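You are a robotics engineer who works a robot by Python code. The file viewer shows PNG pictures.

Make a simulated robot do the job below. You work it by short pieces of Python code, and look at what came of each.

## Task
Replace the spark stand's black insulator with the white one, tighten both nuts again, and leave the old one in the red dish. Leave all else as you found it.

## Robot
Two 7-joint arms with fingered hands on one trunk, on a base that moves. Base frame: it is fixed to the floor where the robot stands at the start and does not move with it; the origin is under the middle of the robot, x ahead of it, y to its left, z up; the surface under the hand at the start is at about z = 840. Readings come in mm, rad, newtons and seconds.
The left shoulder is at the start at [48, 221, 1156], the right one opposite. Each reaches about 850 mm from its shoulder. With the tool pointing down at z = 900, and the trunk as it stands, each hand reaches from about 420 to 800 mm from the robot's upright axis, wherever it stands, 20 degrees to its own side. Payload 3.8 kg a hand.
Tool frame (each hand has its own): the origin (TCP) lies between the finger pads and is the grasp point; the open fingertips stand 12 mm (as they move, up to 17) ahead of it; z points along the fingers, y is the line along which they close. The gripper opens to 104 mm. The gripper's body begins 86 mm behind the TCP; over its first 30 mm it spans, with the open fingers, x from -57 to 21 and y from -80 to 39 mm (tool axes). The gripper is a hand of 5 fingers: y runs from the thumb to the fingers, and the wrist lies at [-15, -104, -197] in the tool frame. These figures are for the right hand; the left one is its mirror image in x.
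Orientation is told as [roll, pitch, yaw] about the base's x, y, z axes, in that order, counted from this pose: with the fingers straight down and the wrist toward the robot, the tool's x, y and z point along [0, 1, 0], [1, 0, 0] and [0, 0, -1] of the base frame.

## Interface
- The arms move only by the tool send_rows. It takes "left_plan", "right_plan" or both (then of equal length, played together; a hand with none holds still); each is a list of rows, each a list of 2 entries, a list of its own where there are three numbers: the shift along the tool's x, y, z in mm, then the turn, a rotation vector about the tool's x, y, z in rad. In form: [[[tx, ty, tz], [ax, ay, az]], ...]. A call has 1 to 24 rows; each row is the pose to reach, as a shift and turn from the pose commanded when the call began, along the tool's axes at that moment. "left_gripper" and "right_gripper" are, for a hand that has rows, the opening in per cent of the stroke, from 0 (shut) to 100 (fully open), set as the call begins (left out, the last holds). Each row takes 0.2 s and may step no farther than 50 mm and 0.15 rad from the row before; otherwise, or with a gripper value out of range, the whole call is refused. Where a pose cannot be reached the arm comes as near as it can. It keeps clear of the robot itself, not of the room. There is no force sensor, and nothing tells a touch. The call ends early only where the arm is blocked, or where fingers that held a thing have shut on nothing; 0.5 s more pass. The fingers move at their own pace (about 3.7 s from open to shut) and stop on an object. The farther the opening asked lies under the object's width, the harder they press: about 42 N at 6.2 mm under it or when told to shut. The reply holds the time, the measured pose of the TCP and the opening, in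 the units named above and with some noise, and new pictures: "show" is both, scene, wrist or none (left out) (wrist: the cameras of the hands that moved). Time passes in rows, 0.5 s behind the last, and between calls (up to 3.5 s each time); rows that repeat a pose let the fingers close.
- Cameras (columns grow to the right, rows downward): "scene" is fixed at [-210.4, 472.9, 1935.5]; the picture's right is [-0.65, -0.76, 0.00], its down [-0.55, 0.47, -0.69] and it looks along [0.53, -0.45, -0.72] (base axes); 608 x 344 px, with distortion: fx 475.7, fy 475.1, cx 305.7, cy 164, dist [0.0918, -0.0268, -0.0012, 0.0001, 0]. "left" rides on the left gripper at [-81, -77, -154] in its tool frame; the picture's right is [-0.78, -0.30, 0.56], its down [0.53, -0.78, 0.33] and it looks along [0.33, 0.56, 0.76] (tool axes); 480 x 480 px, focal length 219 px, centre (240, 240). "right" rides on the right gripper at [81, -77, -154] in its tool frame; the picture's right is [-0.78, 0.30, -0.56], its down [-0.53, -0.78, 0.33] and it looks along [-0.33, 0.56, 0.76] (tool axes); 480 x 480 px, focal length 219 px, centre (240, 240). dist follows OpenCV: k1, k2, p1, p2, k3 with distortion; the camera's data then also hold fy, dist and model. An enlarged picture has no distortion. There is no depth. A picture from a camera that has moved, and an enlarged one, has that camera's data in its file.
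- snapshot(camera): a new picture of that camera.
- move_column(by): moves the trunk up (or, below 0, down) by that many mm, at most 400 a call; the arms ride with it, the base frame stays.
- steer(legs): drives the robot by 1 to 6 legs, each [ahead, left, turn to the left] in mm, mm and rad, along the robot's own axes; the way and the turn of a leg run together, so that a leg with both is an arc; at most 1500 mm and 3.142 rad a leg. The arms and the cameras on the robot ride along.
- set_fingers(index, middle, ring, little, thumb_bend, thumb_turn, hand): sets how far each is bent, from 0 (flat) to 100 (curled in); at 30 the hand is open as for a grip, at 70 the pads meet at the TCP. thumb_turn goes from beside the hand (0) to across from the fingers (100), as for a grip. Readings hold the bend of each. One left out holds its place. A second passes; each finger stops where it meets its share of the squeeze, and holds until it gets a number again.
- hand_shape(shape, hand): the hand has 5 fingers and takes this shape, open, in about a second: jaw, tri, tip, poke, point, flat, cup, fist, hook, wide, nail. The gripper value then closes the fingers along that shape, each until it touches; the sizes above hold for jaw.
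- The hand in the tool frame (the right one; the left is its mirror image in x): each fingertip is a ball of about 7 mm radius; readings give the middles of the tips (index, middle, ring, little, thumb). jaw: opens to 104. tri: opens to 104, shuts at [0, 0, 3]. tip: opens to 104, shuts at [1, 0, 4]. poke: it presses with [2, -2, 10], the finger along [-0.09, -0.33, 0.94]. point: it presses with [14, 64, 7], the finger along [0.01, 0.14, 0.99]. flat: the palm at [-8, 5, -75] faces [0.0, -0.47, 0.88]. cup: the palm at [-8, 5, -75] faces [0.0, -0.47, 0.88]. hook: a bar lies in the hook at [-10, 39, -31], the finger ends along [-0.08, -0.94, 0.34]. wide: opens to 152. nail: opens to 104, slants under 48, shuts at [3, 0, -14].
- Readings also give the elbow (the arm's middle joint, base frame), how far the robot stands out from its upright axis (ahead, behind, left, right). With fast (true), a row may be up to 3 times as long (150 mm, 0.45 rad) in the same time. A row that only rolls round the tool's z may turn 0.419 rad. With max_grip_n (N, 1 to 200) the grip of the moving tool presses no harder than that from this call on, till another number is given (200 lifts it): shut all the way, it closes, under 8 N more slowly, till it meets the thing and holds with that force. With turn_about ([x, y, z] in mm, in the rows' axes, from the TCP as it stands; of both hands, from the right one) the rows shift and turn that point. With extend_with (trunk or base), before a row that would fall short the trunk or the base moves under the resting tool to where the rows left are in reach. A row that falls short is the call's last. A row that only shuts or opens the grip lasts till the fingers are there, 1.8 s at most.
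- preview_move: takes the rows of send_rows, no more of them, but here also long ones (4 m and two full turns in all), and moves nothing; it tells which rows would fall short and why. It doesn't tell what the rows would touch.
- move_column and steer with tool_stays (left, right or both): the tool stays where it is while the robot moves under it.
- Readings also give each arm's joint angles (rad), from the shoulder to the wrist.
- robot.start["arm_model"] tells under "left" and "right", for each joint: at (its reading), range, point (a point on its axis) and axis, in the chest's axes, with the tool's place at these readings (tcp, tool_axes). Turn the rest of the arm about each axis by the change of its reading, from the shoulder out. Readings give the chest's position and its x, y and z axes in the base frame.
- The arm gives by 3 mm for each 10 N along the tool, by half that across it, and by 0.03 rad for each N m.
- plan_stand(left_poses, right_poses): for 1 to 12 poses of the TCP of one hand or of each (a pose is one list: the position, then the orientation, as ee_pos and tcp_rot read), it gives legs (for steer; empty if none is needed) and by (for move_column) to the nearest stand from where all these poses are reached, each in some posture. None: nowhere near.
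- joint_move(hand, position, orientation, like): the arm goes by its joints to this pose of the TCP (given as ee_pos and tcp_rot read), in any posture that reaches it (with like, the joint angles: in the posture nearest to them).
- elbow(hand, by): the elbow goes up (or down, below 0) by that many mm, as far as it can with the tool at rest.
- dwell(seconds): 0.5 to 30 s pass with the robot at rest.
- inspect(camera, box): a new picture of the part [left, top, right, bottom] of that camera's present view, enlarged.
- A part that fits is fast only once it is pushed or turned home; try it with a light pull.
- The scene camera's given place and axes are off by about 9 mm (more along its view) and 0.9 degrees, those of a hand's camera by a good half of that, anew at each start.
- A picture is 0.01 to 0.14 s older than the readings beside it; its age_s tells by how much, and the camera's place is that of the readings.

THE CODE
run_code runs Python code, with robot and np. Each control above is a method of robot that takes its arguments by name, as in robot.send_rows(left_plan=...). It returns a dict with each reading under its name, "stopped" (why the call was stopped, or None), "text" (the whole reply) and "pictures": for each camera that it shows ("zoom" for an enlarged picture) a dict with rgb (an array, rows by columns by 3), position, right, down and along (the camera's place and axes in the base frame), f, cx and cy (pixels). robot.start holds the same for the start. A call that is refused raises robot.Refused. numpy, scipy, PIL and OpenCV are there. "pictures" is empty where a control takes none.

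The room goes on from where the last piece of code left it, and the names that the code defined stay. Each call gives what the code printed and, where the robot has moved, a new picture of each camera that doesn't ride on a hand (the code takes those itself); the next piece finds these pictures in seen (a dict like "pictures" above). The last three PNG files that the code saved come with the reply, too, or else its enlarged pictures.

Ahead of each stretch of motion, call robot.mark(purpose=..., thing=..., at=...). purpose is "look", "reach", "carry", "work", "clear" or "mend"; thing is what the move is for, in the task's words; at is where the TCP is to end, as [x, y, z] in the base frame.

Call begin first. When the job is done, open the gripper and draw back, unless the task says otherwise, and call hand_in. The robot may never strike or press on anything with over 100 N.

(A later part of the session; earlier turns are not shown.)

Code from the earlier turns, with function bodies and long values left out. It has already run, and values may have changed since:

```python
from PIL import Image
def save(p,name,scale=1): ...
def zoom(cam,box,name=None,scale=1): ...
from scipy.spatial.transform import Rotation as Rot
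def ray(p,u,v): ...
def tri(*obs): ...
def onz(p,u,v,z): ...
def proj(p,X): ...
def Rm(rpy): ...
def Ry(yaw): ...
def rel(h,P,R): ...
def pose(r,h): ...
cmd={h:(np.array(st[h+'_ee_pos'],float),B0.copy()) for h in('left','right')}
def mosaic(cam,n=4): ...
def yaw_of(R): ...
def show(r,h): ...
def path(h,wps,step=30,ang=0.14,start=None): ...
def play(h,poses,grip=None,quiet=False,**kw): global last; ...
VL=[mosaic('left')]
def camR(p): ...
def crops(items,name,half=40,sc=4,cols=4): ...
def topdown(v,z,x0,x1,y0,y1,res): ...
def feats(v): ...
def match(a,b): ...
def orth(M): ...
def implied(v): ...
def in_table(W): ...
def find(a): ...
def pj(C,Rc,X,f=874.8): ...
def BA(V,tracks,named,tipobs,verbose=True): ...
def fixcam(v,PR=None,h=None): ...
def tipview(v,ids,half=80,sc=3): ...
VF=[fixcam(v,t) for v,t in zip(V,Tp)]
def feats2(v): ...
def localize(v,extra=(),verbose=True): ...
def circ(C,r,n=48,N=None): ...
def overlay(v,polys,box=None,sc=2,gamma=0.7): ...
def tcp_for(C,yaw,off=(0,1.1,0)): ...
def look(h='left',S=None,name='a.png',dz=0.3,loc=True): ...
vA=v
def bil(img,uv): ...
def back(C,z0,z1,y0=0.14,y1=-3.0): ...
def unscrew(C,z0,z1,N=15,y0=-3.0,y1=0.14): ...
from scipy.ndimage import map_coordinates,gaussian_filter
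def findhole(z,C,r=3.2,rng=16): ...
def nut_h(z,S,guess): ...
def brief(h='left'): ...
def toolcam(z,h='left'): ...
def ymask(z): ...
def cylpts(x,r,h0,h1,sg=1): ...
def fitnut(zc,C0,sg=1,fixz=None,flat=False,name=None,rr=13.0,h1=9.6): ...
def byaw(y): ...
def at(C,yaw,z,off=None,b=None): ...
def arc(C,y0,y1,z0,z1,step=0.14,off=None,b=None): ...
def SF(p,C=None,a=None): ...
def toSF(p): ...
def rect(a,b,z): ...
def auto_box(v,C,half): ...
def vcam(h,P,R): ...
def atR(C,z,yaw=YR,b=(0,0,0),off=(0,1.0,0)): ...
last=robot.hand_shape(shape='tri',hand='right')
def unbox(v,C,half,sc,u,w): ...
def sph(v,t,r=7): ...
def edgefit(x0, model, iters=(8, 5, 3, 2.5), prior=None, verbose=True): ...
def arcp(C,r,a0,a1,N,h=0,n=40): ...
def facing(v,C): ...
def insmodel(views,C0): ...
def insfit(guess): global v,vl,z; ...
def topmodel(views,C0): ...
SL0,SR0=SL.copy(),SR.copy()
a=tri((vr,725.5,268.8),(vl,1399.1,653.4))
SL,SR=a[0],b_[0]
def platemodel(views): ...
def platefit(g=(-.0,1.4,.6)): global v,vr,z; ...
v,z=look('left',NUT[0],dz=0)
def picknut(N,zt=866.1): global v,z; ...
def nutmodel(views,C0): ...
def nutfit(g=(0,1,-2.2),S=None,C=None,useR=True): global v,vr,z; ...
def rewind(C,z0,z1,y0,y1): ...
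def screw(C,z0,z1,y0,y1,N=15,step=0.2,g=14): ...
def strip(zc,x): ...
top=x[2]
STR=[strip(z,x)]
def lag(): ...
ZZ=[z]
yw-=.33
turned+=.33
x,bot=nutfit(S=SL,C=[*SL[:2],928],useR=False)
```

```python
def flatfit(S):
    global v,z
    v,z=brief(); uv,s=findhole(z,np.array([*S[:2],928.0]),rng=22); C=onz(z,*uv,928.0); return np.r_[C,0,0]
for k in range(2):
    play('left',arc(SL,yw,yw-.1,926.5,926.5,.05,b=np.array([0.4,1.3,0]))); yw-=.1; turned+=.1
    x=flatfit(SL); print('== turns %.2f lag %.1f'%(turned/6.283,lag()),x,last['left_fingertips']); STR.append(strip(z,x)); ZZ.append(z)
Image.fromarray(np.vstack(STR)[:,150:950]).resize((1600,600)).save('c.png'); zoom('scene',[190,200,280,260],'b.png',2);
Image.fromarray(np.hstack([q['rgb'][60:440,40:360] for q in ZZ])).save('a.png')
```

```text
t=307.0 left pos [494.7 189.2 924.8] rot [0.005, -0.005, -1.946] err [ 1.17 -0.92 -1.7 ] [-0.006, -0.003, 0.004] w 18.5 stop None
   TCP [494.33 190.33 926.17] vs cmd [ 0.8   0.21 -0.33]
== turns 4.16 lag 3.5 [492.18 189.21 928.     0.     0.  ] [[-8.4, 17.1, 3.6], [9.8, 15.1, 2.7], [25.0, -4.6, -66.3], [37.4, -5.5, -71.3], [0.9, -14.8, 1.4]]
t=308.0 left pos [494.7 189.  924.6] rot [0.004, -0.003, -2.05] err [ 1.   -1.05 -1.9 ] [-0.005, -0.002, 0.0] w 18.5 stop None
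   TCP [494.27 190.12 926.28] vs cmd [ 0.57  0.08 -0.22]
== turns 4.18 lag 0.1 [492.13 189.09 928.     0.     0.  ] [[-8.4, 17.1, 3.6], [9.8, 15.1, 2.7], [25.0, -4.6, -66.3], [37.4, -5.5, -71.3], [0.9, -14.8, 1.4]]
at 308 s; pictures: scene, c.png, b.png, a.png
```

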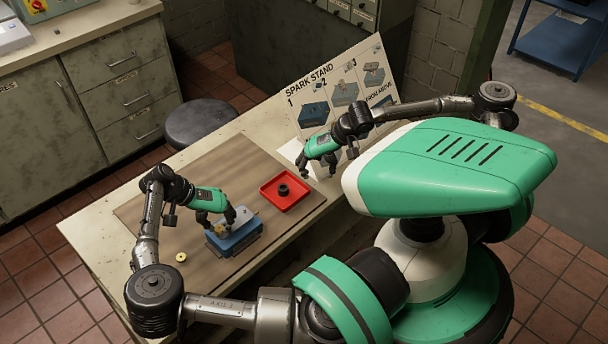

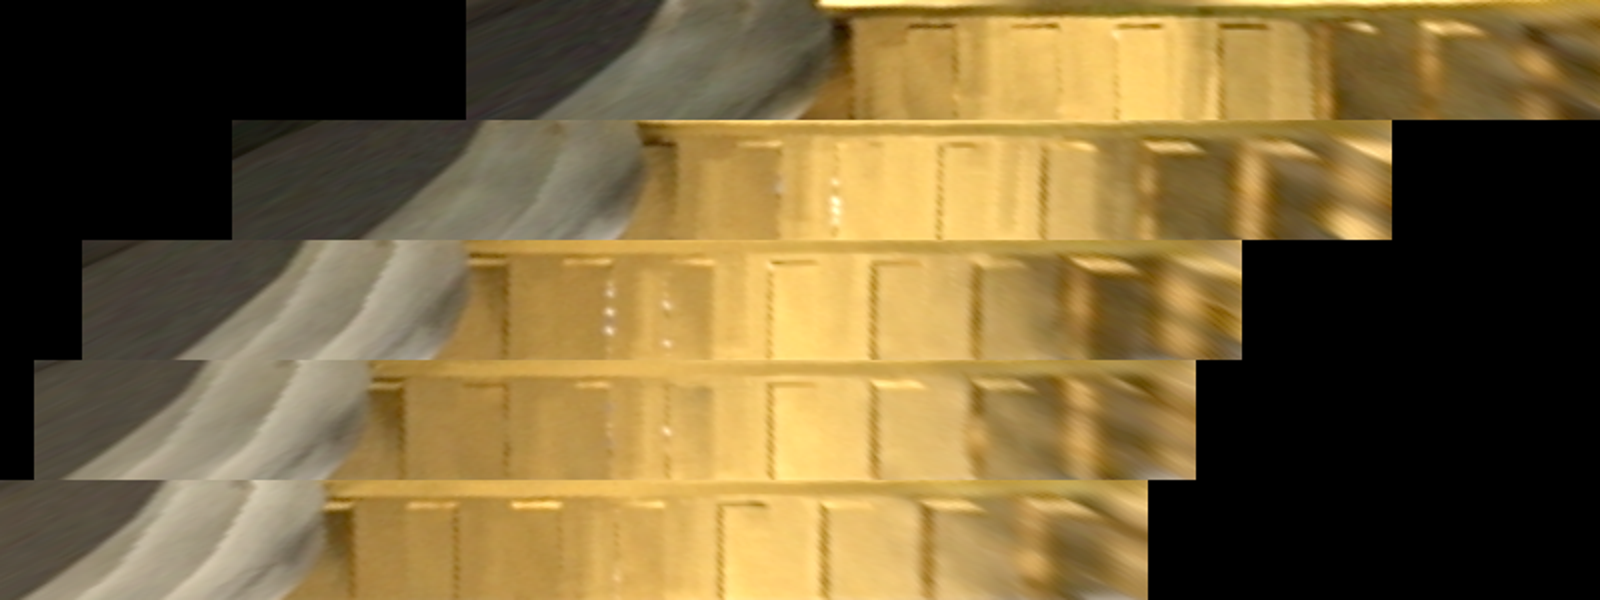

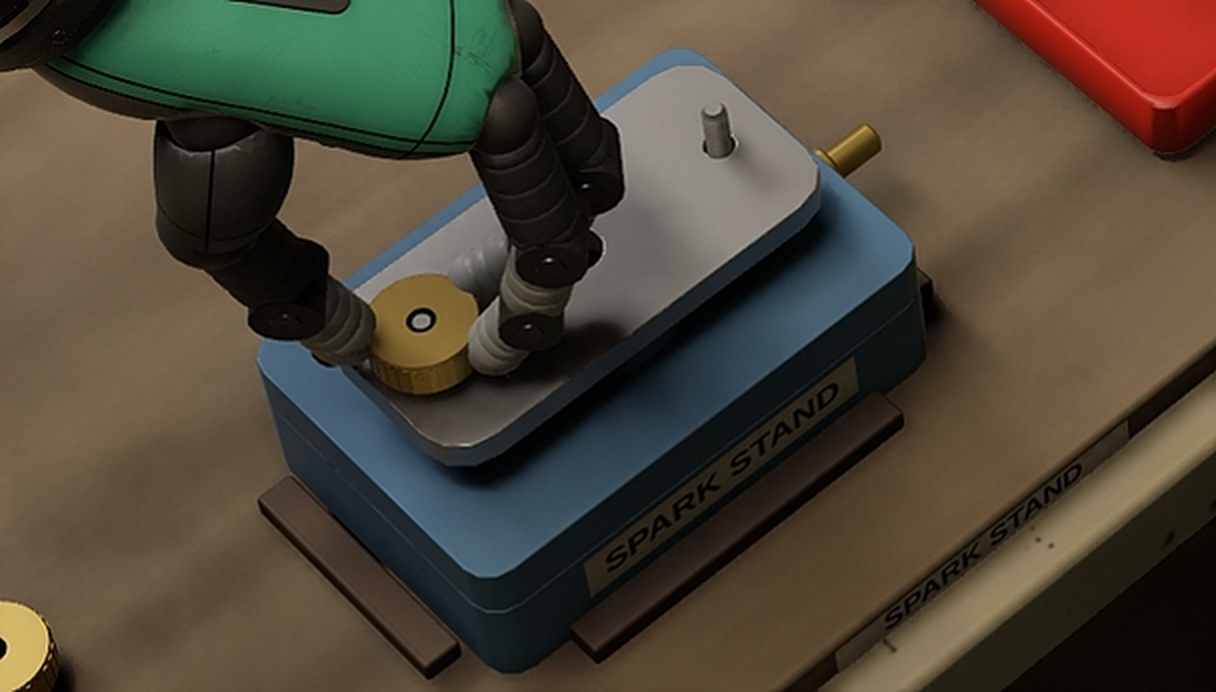

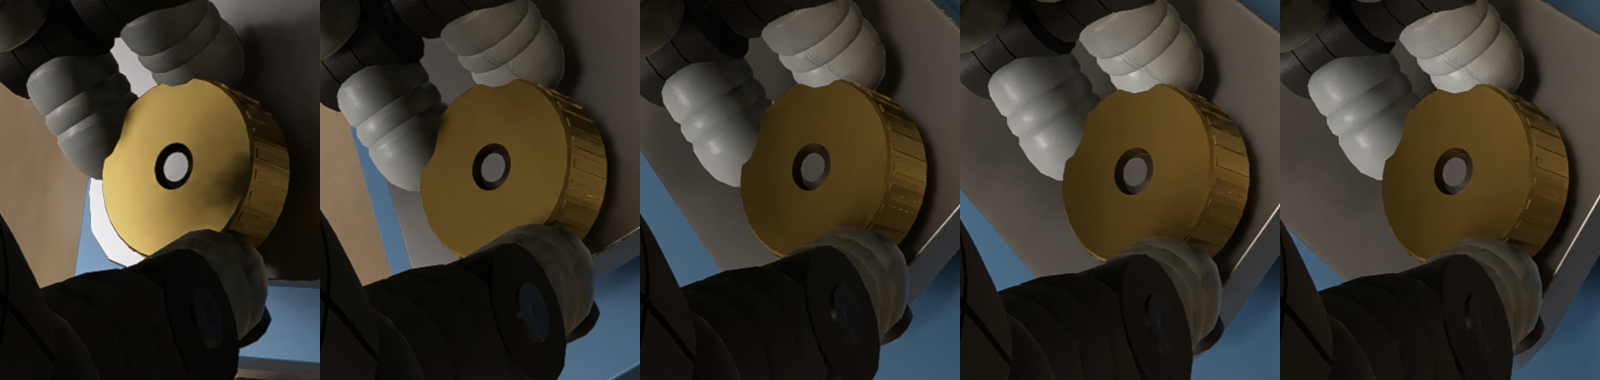

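```python
SL=np.array([492.3,189.2,927.63])
def findstud(z,C,rng=10):
    g=gaussian_filter(np.log(z['rgb'][...,2].astype(float)+6),0.8)
    q=proj(z,circ(C,2.0,60))[:-1]; c=proj(z,np.array(C)); n=(q-c);n/=np.linalg.norm(n,axis=1)[:,None]
    def sc(d):
        a=q+d-1.5*n-.5;b=q+d+1.5*n-.5
        return np.clip(map_coordinates(g,[a[:,1],a[:,0]],order=1)-map_coordinates(g,[b[:,1],b[:,0]],order=1),-.5,1).mean()
    d=max([np.array([i,j],float) for i in range(-rng,rng+1) for j in range(-rng,rng+1)],key=sc); d=max([d+np.array([i,j])*.2 for i in range(-5,6) for j in range(-5,6)],key=sc)
    return c+d
def depth(z,x):
    uv=findstud(z,x[:3]-[0,0,.4]); hs=np.arange(-2,3,.01); e=np.linalg.norm(proj(z,x[:3]-np.outer(hs,[0,0,1]))-uv,axis=1); return round(hs[e.argmin()],2),round(e.min()/7.1,2)
print('depth now',depth(z,x))
for k in range(2):
    play('left',arc(SL,yw,yw-.34,926.5,926.5,.085,b=np.array([0.3,0.6,0]))); yw-=.34; turned+=.34
    x=flatfit(SL); print('== turns %.2f lag %.1f'%(turned/6.283,lag()),x,depth(z,x),last['left_fingertips']); STR.append(strip(z,x)); ZZ.append(z)
    if lag()>8: break
Image.fromarray(np.vstack(STR[-3:])[:,0:800]).resize((1600,360)).save('c.png'); zoom('scene',[190,200,280,260],'b.png',2);
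Image.fromarray(np.hstack([q['rgb'][60:440,40:360] for q in ZZ[-3:]])).resize((1440,570)).save('a.png')
```

```text
depth now (np.float64(0.29), np.float64(0.05))
t=309.4 left pos [494.4 188.8 925.7] rot [0.012, 0.0, -2.392] err [ 1.08 -1.03 -0.8 ] [-0.009, -0.008, -0.002] w 18.5 stop None
   TCP [495.26 189.46 925.87] vs cmd [ 1.95 -0.36 -0.63]
== turns 4.23 lag -2.2 [492.47 189.93 928.     0.     0.  ] (np.float64(0.26), np.float64(0.09)) [[-8.9, 17.0, 4.2], [9.8, 15.1, 2.7], [25.0, -4.6, -66.3], [37.4, -5.5, -71.3], [-1.1, -14.2, 2.9]]
t=310.7 left pos [495.2 188.  925.9] rot [0.011, 0.003, -2.733] err [ 1.55 -1.32 -0.6 ] [-0.009, -0.007, -0.003] w 18.5 stop None
   TCP [495.02 188.12 925.72] vs cmd [ 1.37 -1.2  -0.78]
== turns 4.29 lag 5.8 [492.4  190.26 928.     0.     0.  ] (np.float64(0.27), np.float64(0.03)) [[-9.5, 17.5, 4.0], [9.3, 13.5, 2.8], [25.0, -4.6, -66.3], [37.4, -5.5, -71.3], [-1.7, -16.3, 1.9]]
at 311 s; pictures: scene, c.png, b.png, a.png
```

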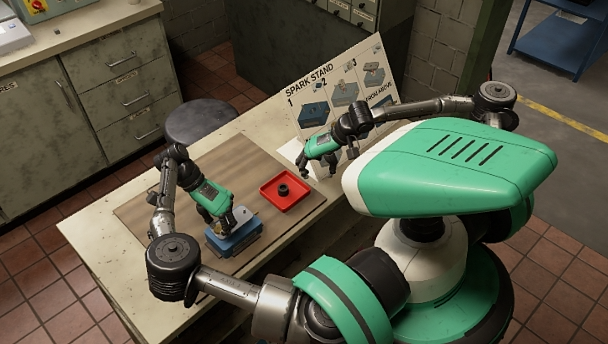

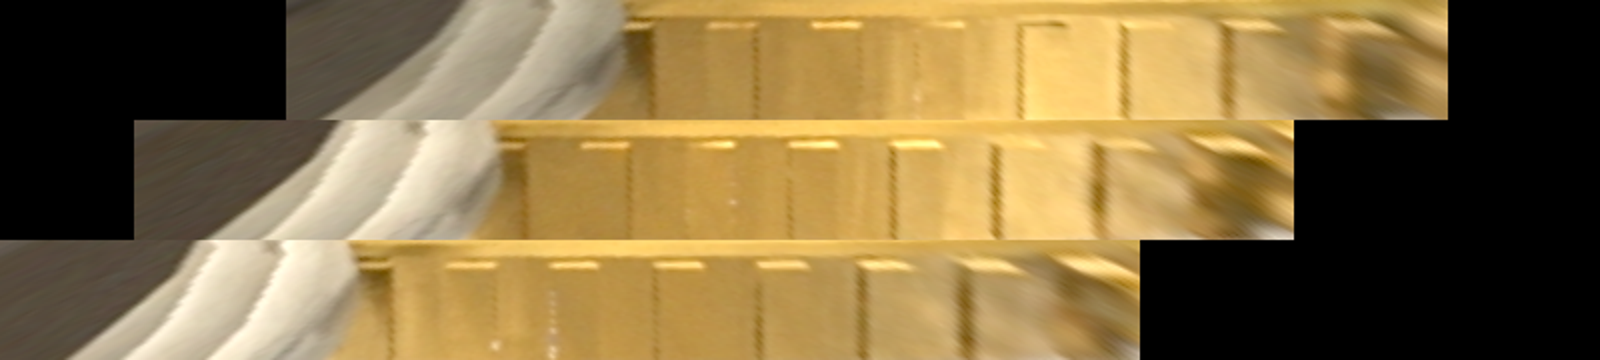

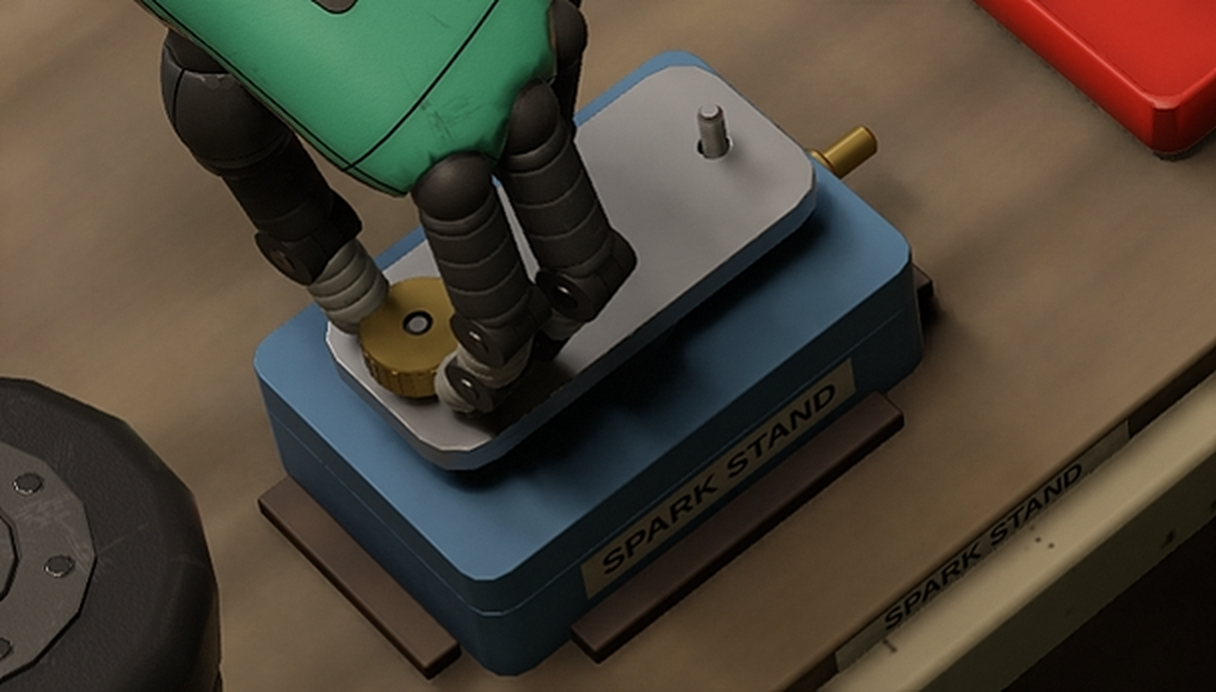

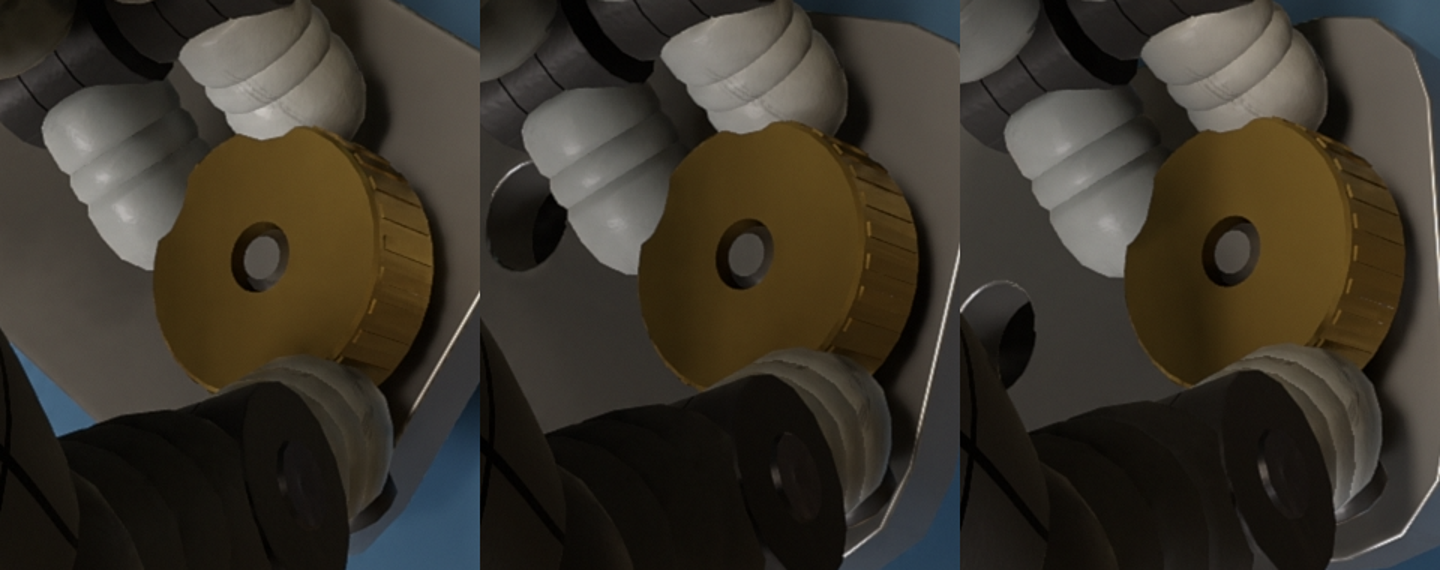

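```python
SL=np.array([492.4,190.0,927.63]); n0=len(STR)-1
for k in range(3):
    play('left',arc(SL,yw,yw-.11,926.5,926.5,.055,b=np.array([0.6,-0.3,0]))); yw-=.11; turned+=.11
    x=flatfit(SL); print('== turns %.2f lag %.1f'%(turned/6.283,lag()),x,depth(z,x),last['left_fingertips']); STR.append(strip(z,x)); ZZ.append(z)
Image.fromarray(np.vstack(STR[n0:])[:,0:800]).resize((1600,480)).save('c.png'); zoom('scene',[190,200,280,260],'b.png',2);
Image.fromarray(np.hstack([q['rgb'][60:440,40:360] for q in ZZ[n0:]])).save('a.png')
```

```text
t=311.5 left pos [494.4 187.8 924.8] rot [0.01, 0.004, -2.84] err [ 0.88 -3.03 -1.7 ] [-0.008, -0.007, -0.0] w 18.1 stop None
   TCP [494.57 189.1  926.36] vs cmd [ 1.05 -1.73 -0.14]
== turns 4.30 lag -0.1 [492.32 190.83 928.     0.     0.  ] (np.float64(0.27), np.float64(0.03)) [[-8.7, 17.3, 3.9], [9.4, 14.5, 3.1], [25.0, -4.6, -66.3], [37.4, -5.5, -71.3], [-0.6, -15.6, 2.5]]
t=312.3 left pos [494.1 187.7 924.7] rot [0.009, 0.001, -2.949] err [ 0.53 -2.94 -1.8 ] [-0.009, -0.003, 0.001] w 18.1 stop None
   TCP [494.42 189.33 926.26] vs cmd [ 0.85 -1.31 -0.24]
== turns 4.32 lag 7.1 [492.5  191.34 928.     0.     0.  ] (np.float64(0.21), np.float64(0.08)) [[-8.7, 17.3, 3.9], [7.3, 14.3, 2.8], [25.0, -4.6, -66.3], [37.4, -5.5, -71.3], [-0.6, -15.6, 2.5]]
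t=313.0 left pos [494.  187.3 924.7] rot [0.012, -0.002, -3.061] err [ 0.41 -3.15 -1.8 ] [-0.012, 0.001, -0.001] w 18.1 stop None
   TCP [494.15 188.77 926.23] vs cmd [ 0.56 -1.67 -0.27]
== turns 4.34 lag -1.2 [492.32 191.16 928.     0.     0.  ] (np.float64(0.18), np.float64(0.04)) [[-8.7, 17.3, 3.9], [7.3, 14.3, 2.8], [25.0, -4.6, -66.3], [37.4, -5.5, -71.3], [-0.6, -15.6, 2.5]]
at 313 s; pictures: scene, c.png, b.png, a.png
```

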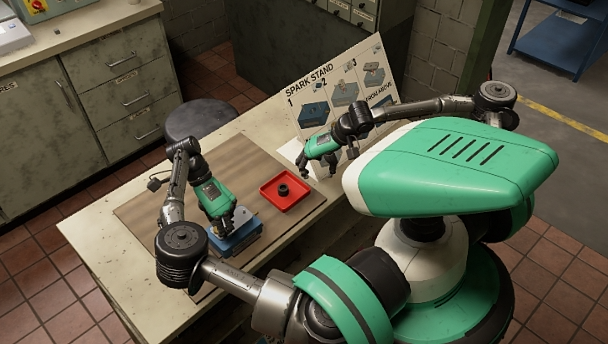

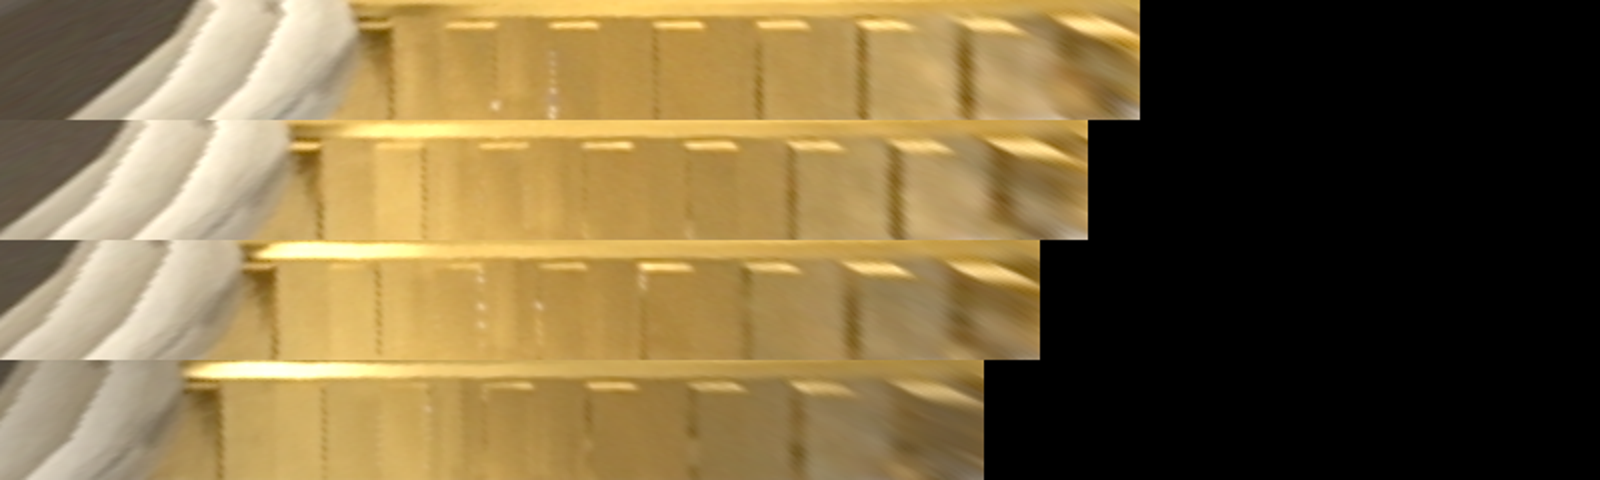

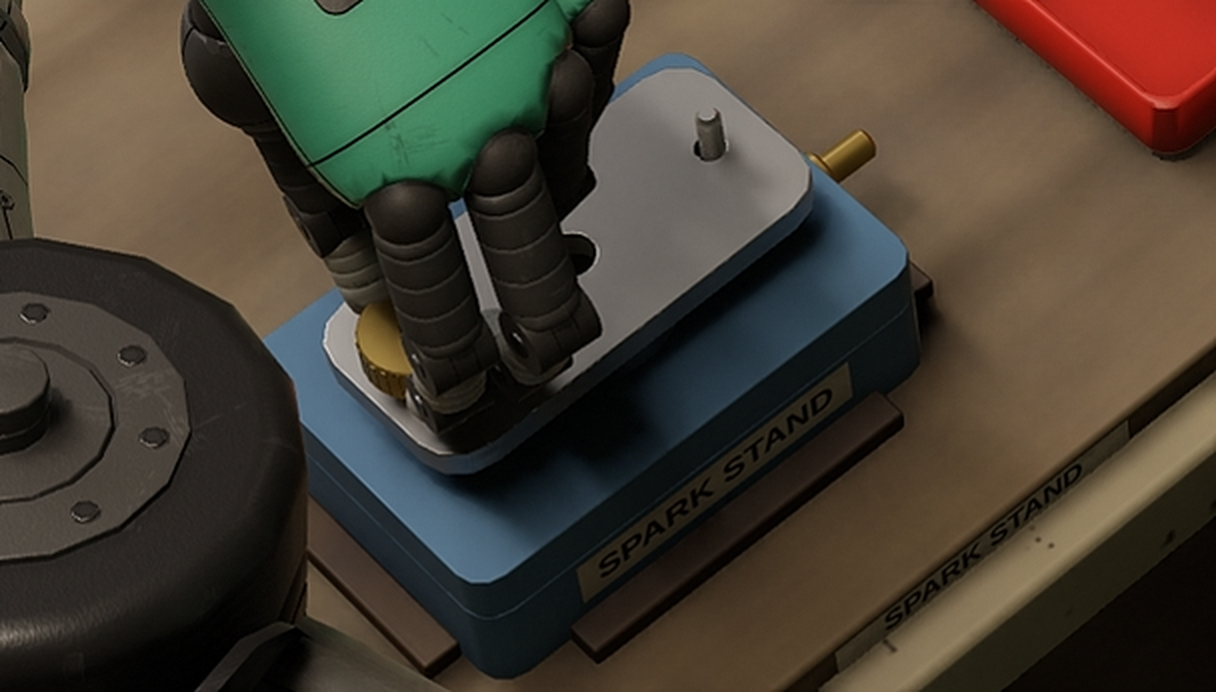

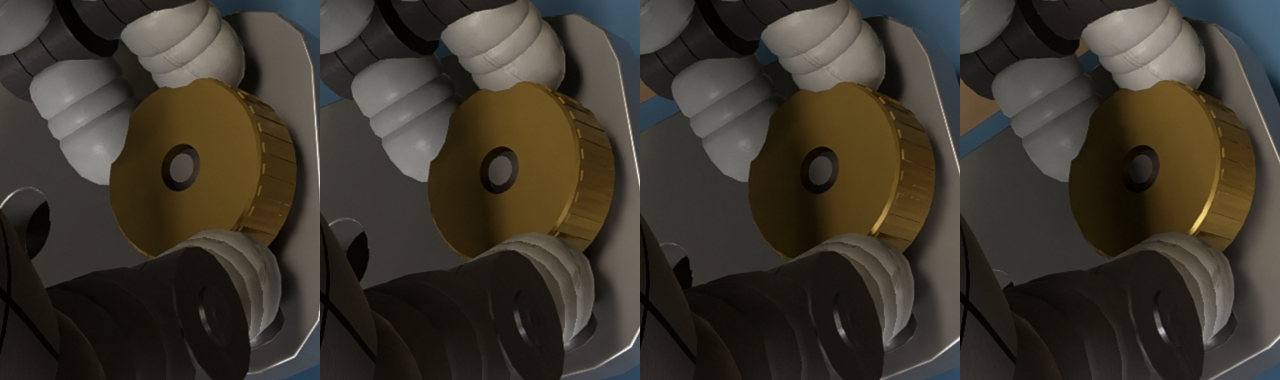

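```python
for q,S in((VL[1],SL0),(VL[2],SL0),(VL[3],SL0),(vA,SR0)):
    uv,s=findhole(q,S+[0,0,.3],rng=5); C=onz(q,*uv,928.0); print('original depth',depth(q,C))
SL=np.array([492.7,190.3,927.63])
rewind(SL,926.6,926.5,yw,1.0)
def handstrip(z,x):
    s=strip(z,x); k=int(round(np.rad2deg(yaw_of(v['T'][1])[2])*4)); return np.roll(s,-k,axis=1)[:,580:1220]
play('left',[at(SL,1.0,926.4)]*4,grip=12,max_grip_n=35); yw=1.0
x=flatfit(SL); HS=[handstrip(z,x)]; print(x,depth(z,x),last['left_fingertips'])
for k in range(2):
    play('left',arc(SL,yw,yw-1.01,926.4,926.4,.13)); yw-=1.01; turned+=1.01
    x=flatfit(SL); print('== turns %.2f lag %.1f'%(turned/6.283,lag()),x,depth(z,x),last['left_fingertips']); HS.append(handstrip(z,x)); ZZ.append(z)
    if lag()>10: break
Image.fromarray(np.vstack(HS)).resize((1280,120*len(HS))).save('c.png'); save(z,'a.png',2); zoom('scene',[190,200,280,260],'b.png',2);
```

```text
original depth (np.float64(-0.09), np.float64(0.02))
original depth (np.float64(-2.0), np.float64(1.39))
original depth (np.float64(-0.68), np.float64(0.12))
original depth (np.float64(0.81), np.float64(0.07))
t=318.7 left pos [492.5 190.1 925.9] rot [0.001, -0.004, 0.997] err [ 0.37  2.01 -0.5 ] [0.004, -0.001, -0.003] w 15.1 stop None
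   TCP [491.93 189.89 925.84] vs cmd [-0.2   1.8  -0.56]
[492.23 190.76 928.     0.     0.  ] (np.float64(0.17), np.float64(0.07)) [[-8.7, 15.0, 3.8], [8.8, 14.9, 3.6], [24.3, -6.6, -63.9], [36.9, -7.2, -69.5], [-1.4, -16.2, 1.9]]
t=321.0 left pos [492.4 190.5 925.7] rot [0.004, -0.003, -0.007] err [ 0.92  0.88 -0.7 ] [0.004, -0.003, 0.003] w 15.1 stop None
   TCP [491.84 190.12 925.55] vs cmd [ 0.36  0.5  -0.85]
== turns 4.50 lag 1.4 [492.18 190.28 928.     0.     0.  ] (np.float64(0.07), np.float64(0.01)) [[-9.1, 13.7, 4.3], [8.8, 14.9, 3.6], [24.8, -4.4, -65.3], [36.9, -6.0, -70.5], [0.7, -17.2, 1.7]]
t=323.1 left pos [491.5 190.6 925.6] rot [0.003, -0.005, -1.019] err [-0.74 -0.53 -0.8 ] [-0.003, -0.005, 0.001] w 15.1 stop None
   TCP [491.8  191.04 925.57] vs cmd [-0.45 -0.09 -0.83]
== turns 4.66 lag 0.6 [492.24 190.7  928.     0.     0.  ] (np.float64(0.07), np.float64(0.01)) [[-8.6, 15.4, 4.1], [8.8, 14.9, 3.6], [24.8, -4.4, -65.3], [36.9, -6.0, -70.5], [0.7, -17.2, 1.7]]
at 323 s; pictures: scene, c.png, a.png, b.png
```

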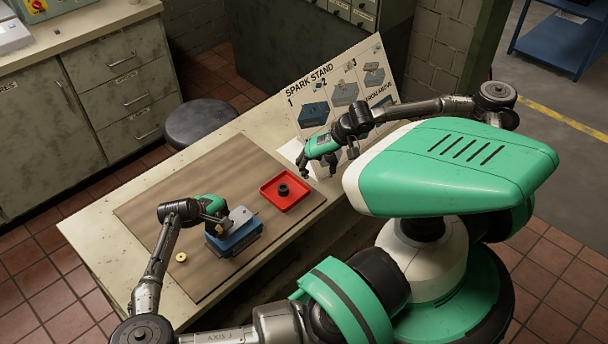

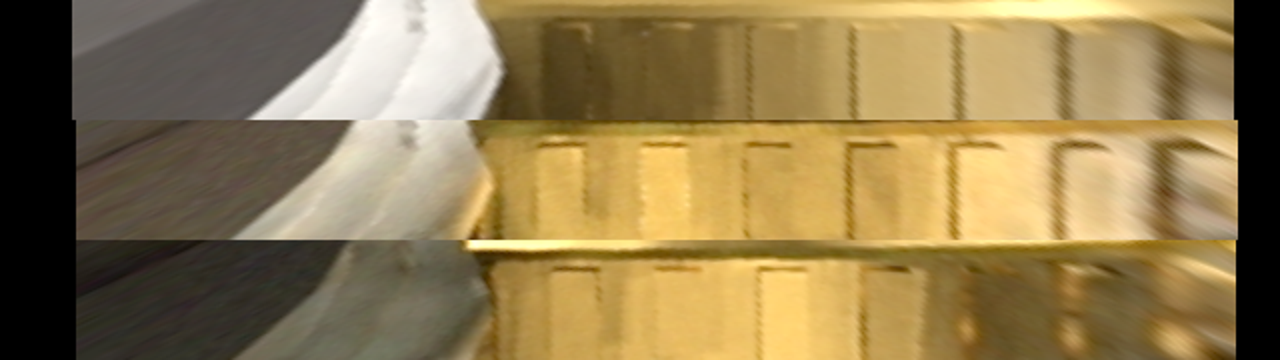

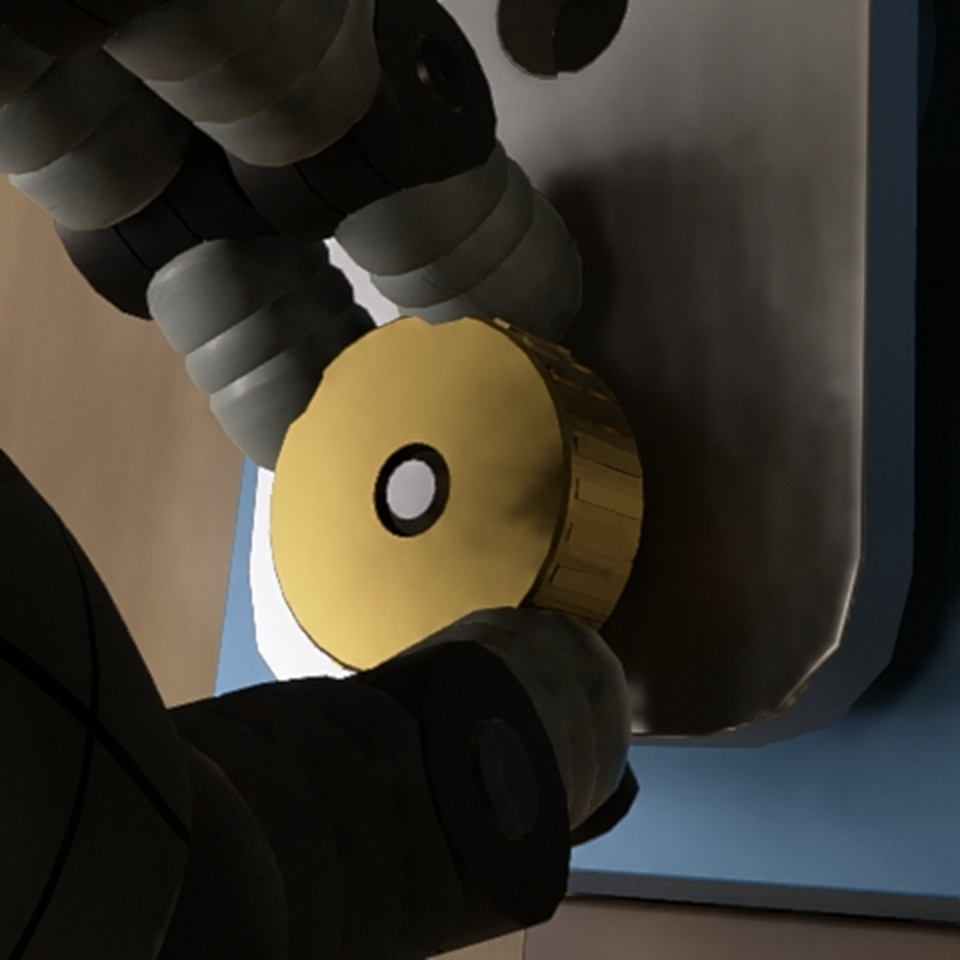

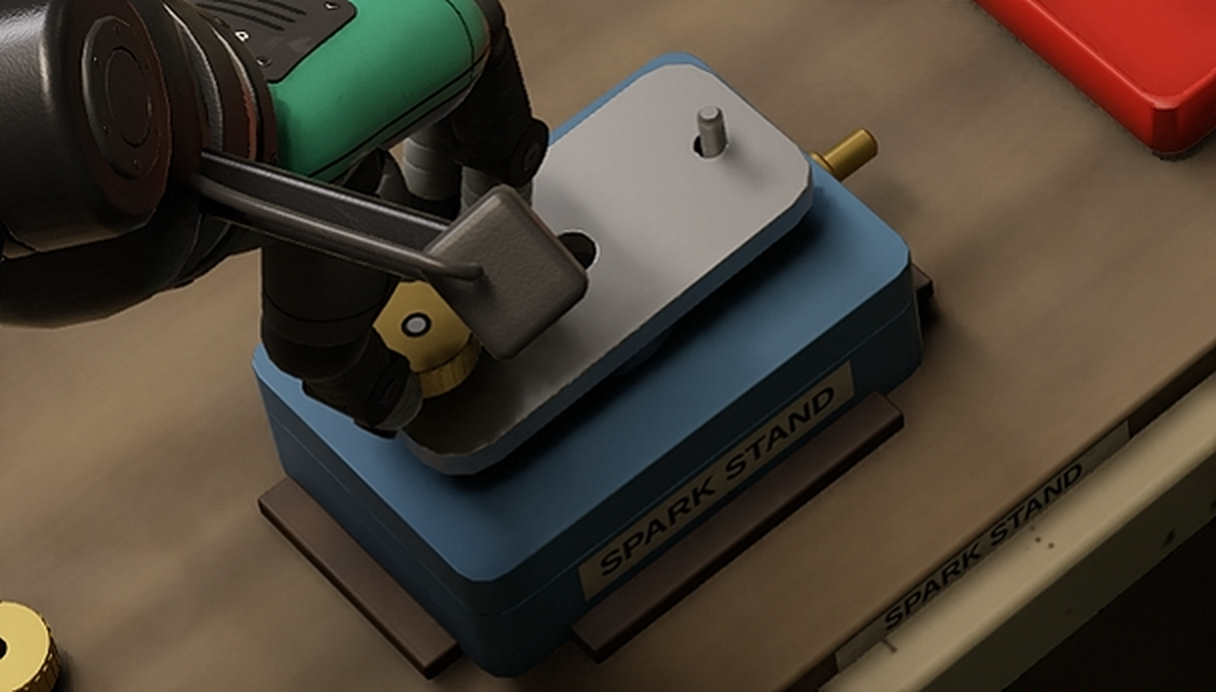

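```python
vr=localize(mosaic('right'))
def pm2(views):
    def m(x):
        Rp=Rot.from_rotvec([x[3]/57.3,x[4]/57.3,0])*Rot.from_rotvec([0,0,x[5]/57.3]); T_=lambda p: Rp.apply(p)+x[:3]
        ls=np.linspace(0,1,30)[:,None]; seg=lambda a,b: np.array(a)+(np.array(b)-np.array(a))*ls
        ps=[circ([0,0,0],6.0,40),seg([-14,-56,0],[14,-56,0]),seg([26.7,-44,0],[26.7,0,0]),seg([26.7,44,0],[26.7,0,0]),seg([-26.7,-44,0],[-26.7,0,0]),seg([-14,56,0],[14,56,0]),seg([-26.7,44,0],[-26.7,0,0])]
        return [(q,T_(p)) for q in views for p in ps]
    return m
mod=pm2([v,vr]); xp=edgefit([495.8,149.3,914,0,0,4.5],mod,iters=(6,4,2.5))
print('at start:'); edgefit([496.3,148.4,914,0,0,4.1],pm2([VF[1],VF[3],VF[0]]),iters=(5,3,2.5))
SRg=SL+(SR-a[0]) if False else np.array([499.4,107.1,927.65])
for q,nm,hf in((v,'a.png',320),(vr,'b.png',200)): overlay(q,[p for w,p in mod(xp) if w is q]+[circ(SRg,2)],auto_box(q,xp[:3],hf),480/hf).save(nm)
ims=[]
for q,S in((VF[1],SL0),(VF[2],SL0),(VF[3],SL0),(vA,SR0)): ims.append((q,*proj(q,S)))
crops(ims,'c.png',half=25,sc=7)
```

```text
loc n 146 med 0.13 TCP [ 444.33 -103.5   959.  ] sd [0.06 0.12 0.09] vs cmd [-0.67  1.5  -1.  ] vs read [ 0.12  0.67 -0.92] rot vs cmd mrad [-1.91 -0.25  1.19]
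fit [495.33 149.76 914.17  -1.64  -0.55   4.97] n 381 med 0.22
at start:
fit [496.39 148.54 914.15   0.48  -0.4    4.15] n 521 med 0.27
at 323 s; pictures: a.png, b.png, c.png
```

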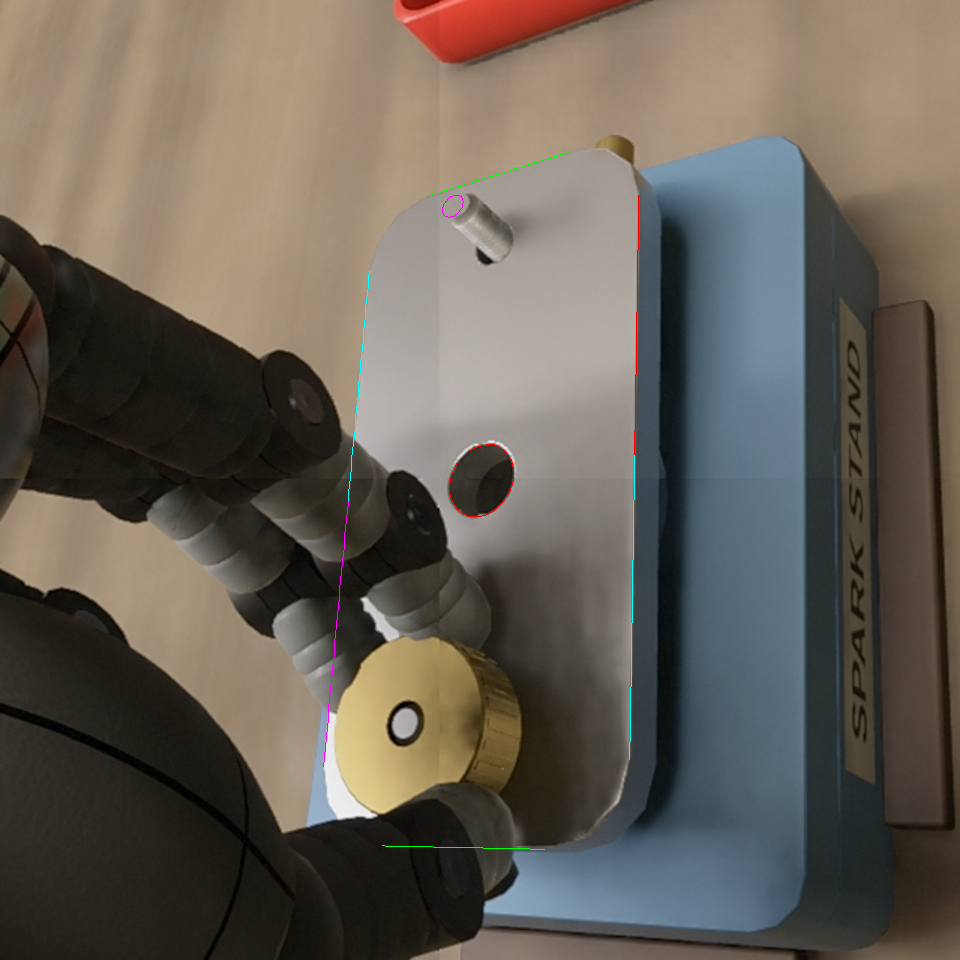

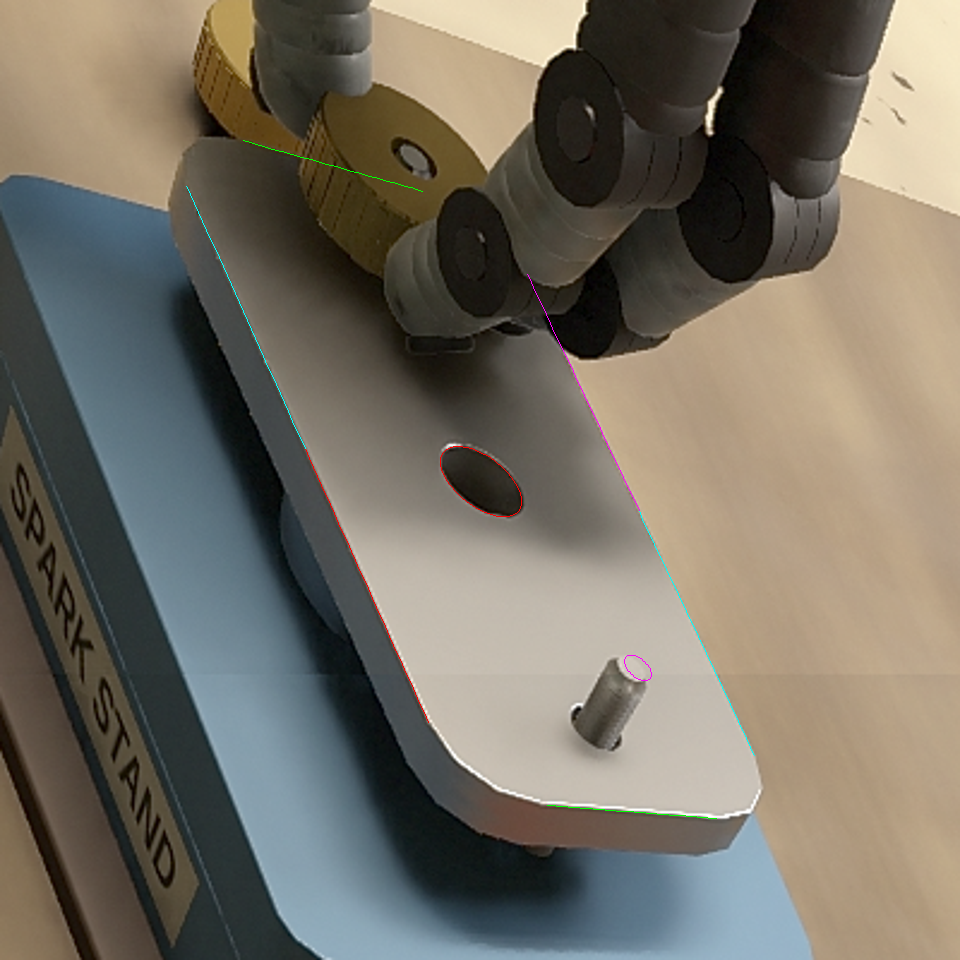

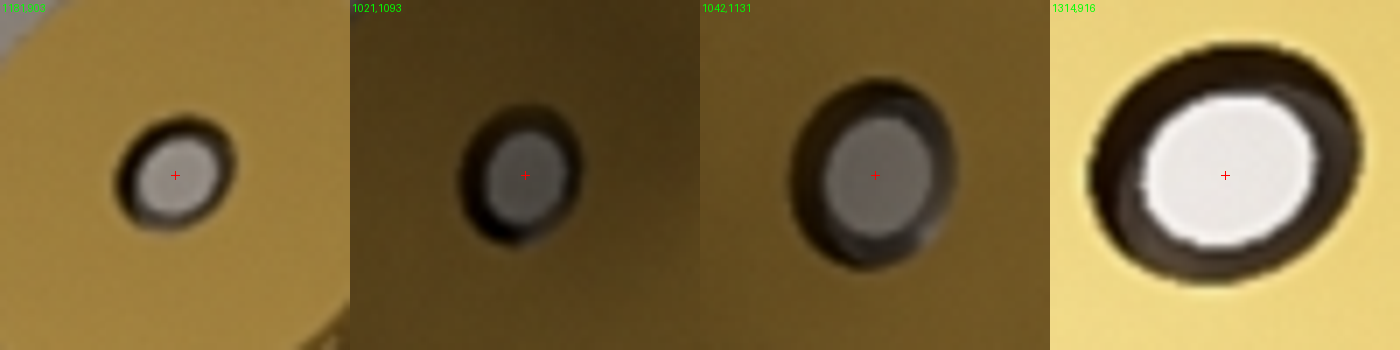

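```python
x,bot=nutfit(S=SL,C=[492.2,190.7,927.7])
Rp=Rot.from_rotvec([xp[3]/57.3,xp[4]/57.3,0])*Rot.from_rotvec([0,0,xp[5]/57.3])
print('plate under nut',Rp.apply([[0,33,0],[0,42,0],[0,-42,0]])+xp[:3])
zr=fixcam(zoom('right',[150,45,230,125]),vr['T'],'right'); overlay(zr,[],gamma=.5).save('c.png')
print((v['T'][0]+v['tips']@v['T'][1].T)[[0,1,4]])
```

```text
TCP [491.79 191.05 925.57] vs cmd [-0.46 -0.08 -0.83]
fit [492.49 190.68 927.32   0.2    0.23  12.89  13.     9.58] n 274 med 0.19
top [492.49 190.68 927.32] bottom [492.43 190.73 913.32] in tool [ 0.42  0.69 -1.75] stud-bottom [ 0.27 -0.43 14.31]
plate under nut [[492.48 182.62 913.21]
 [491.7  191.59 912.94]
 [498.96 107.94 915.4 ]]
[[492.56 173.43 921.48]
 [507.11 182.97 922.08]
 [483.39 206.07 923.8 ]]
at 323 s; pictures: a.png, b.png, c.png
```

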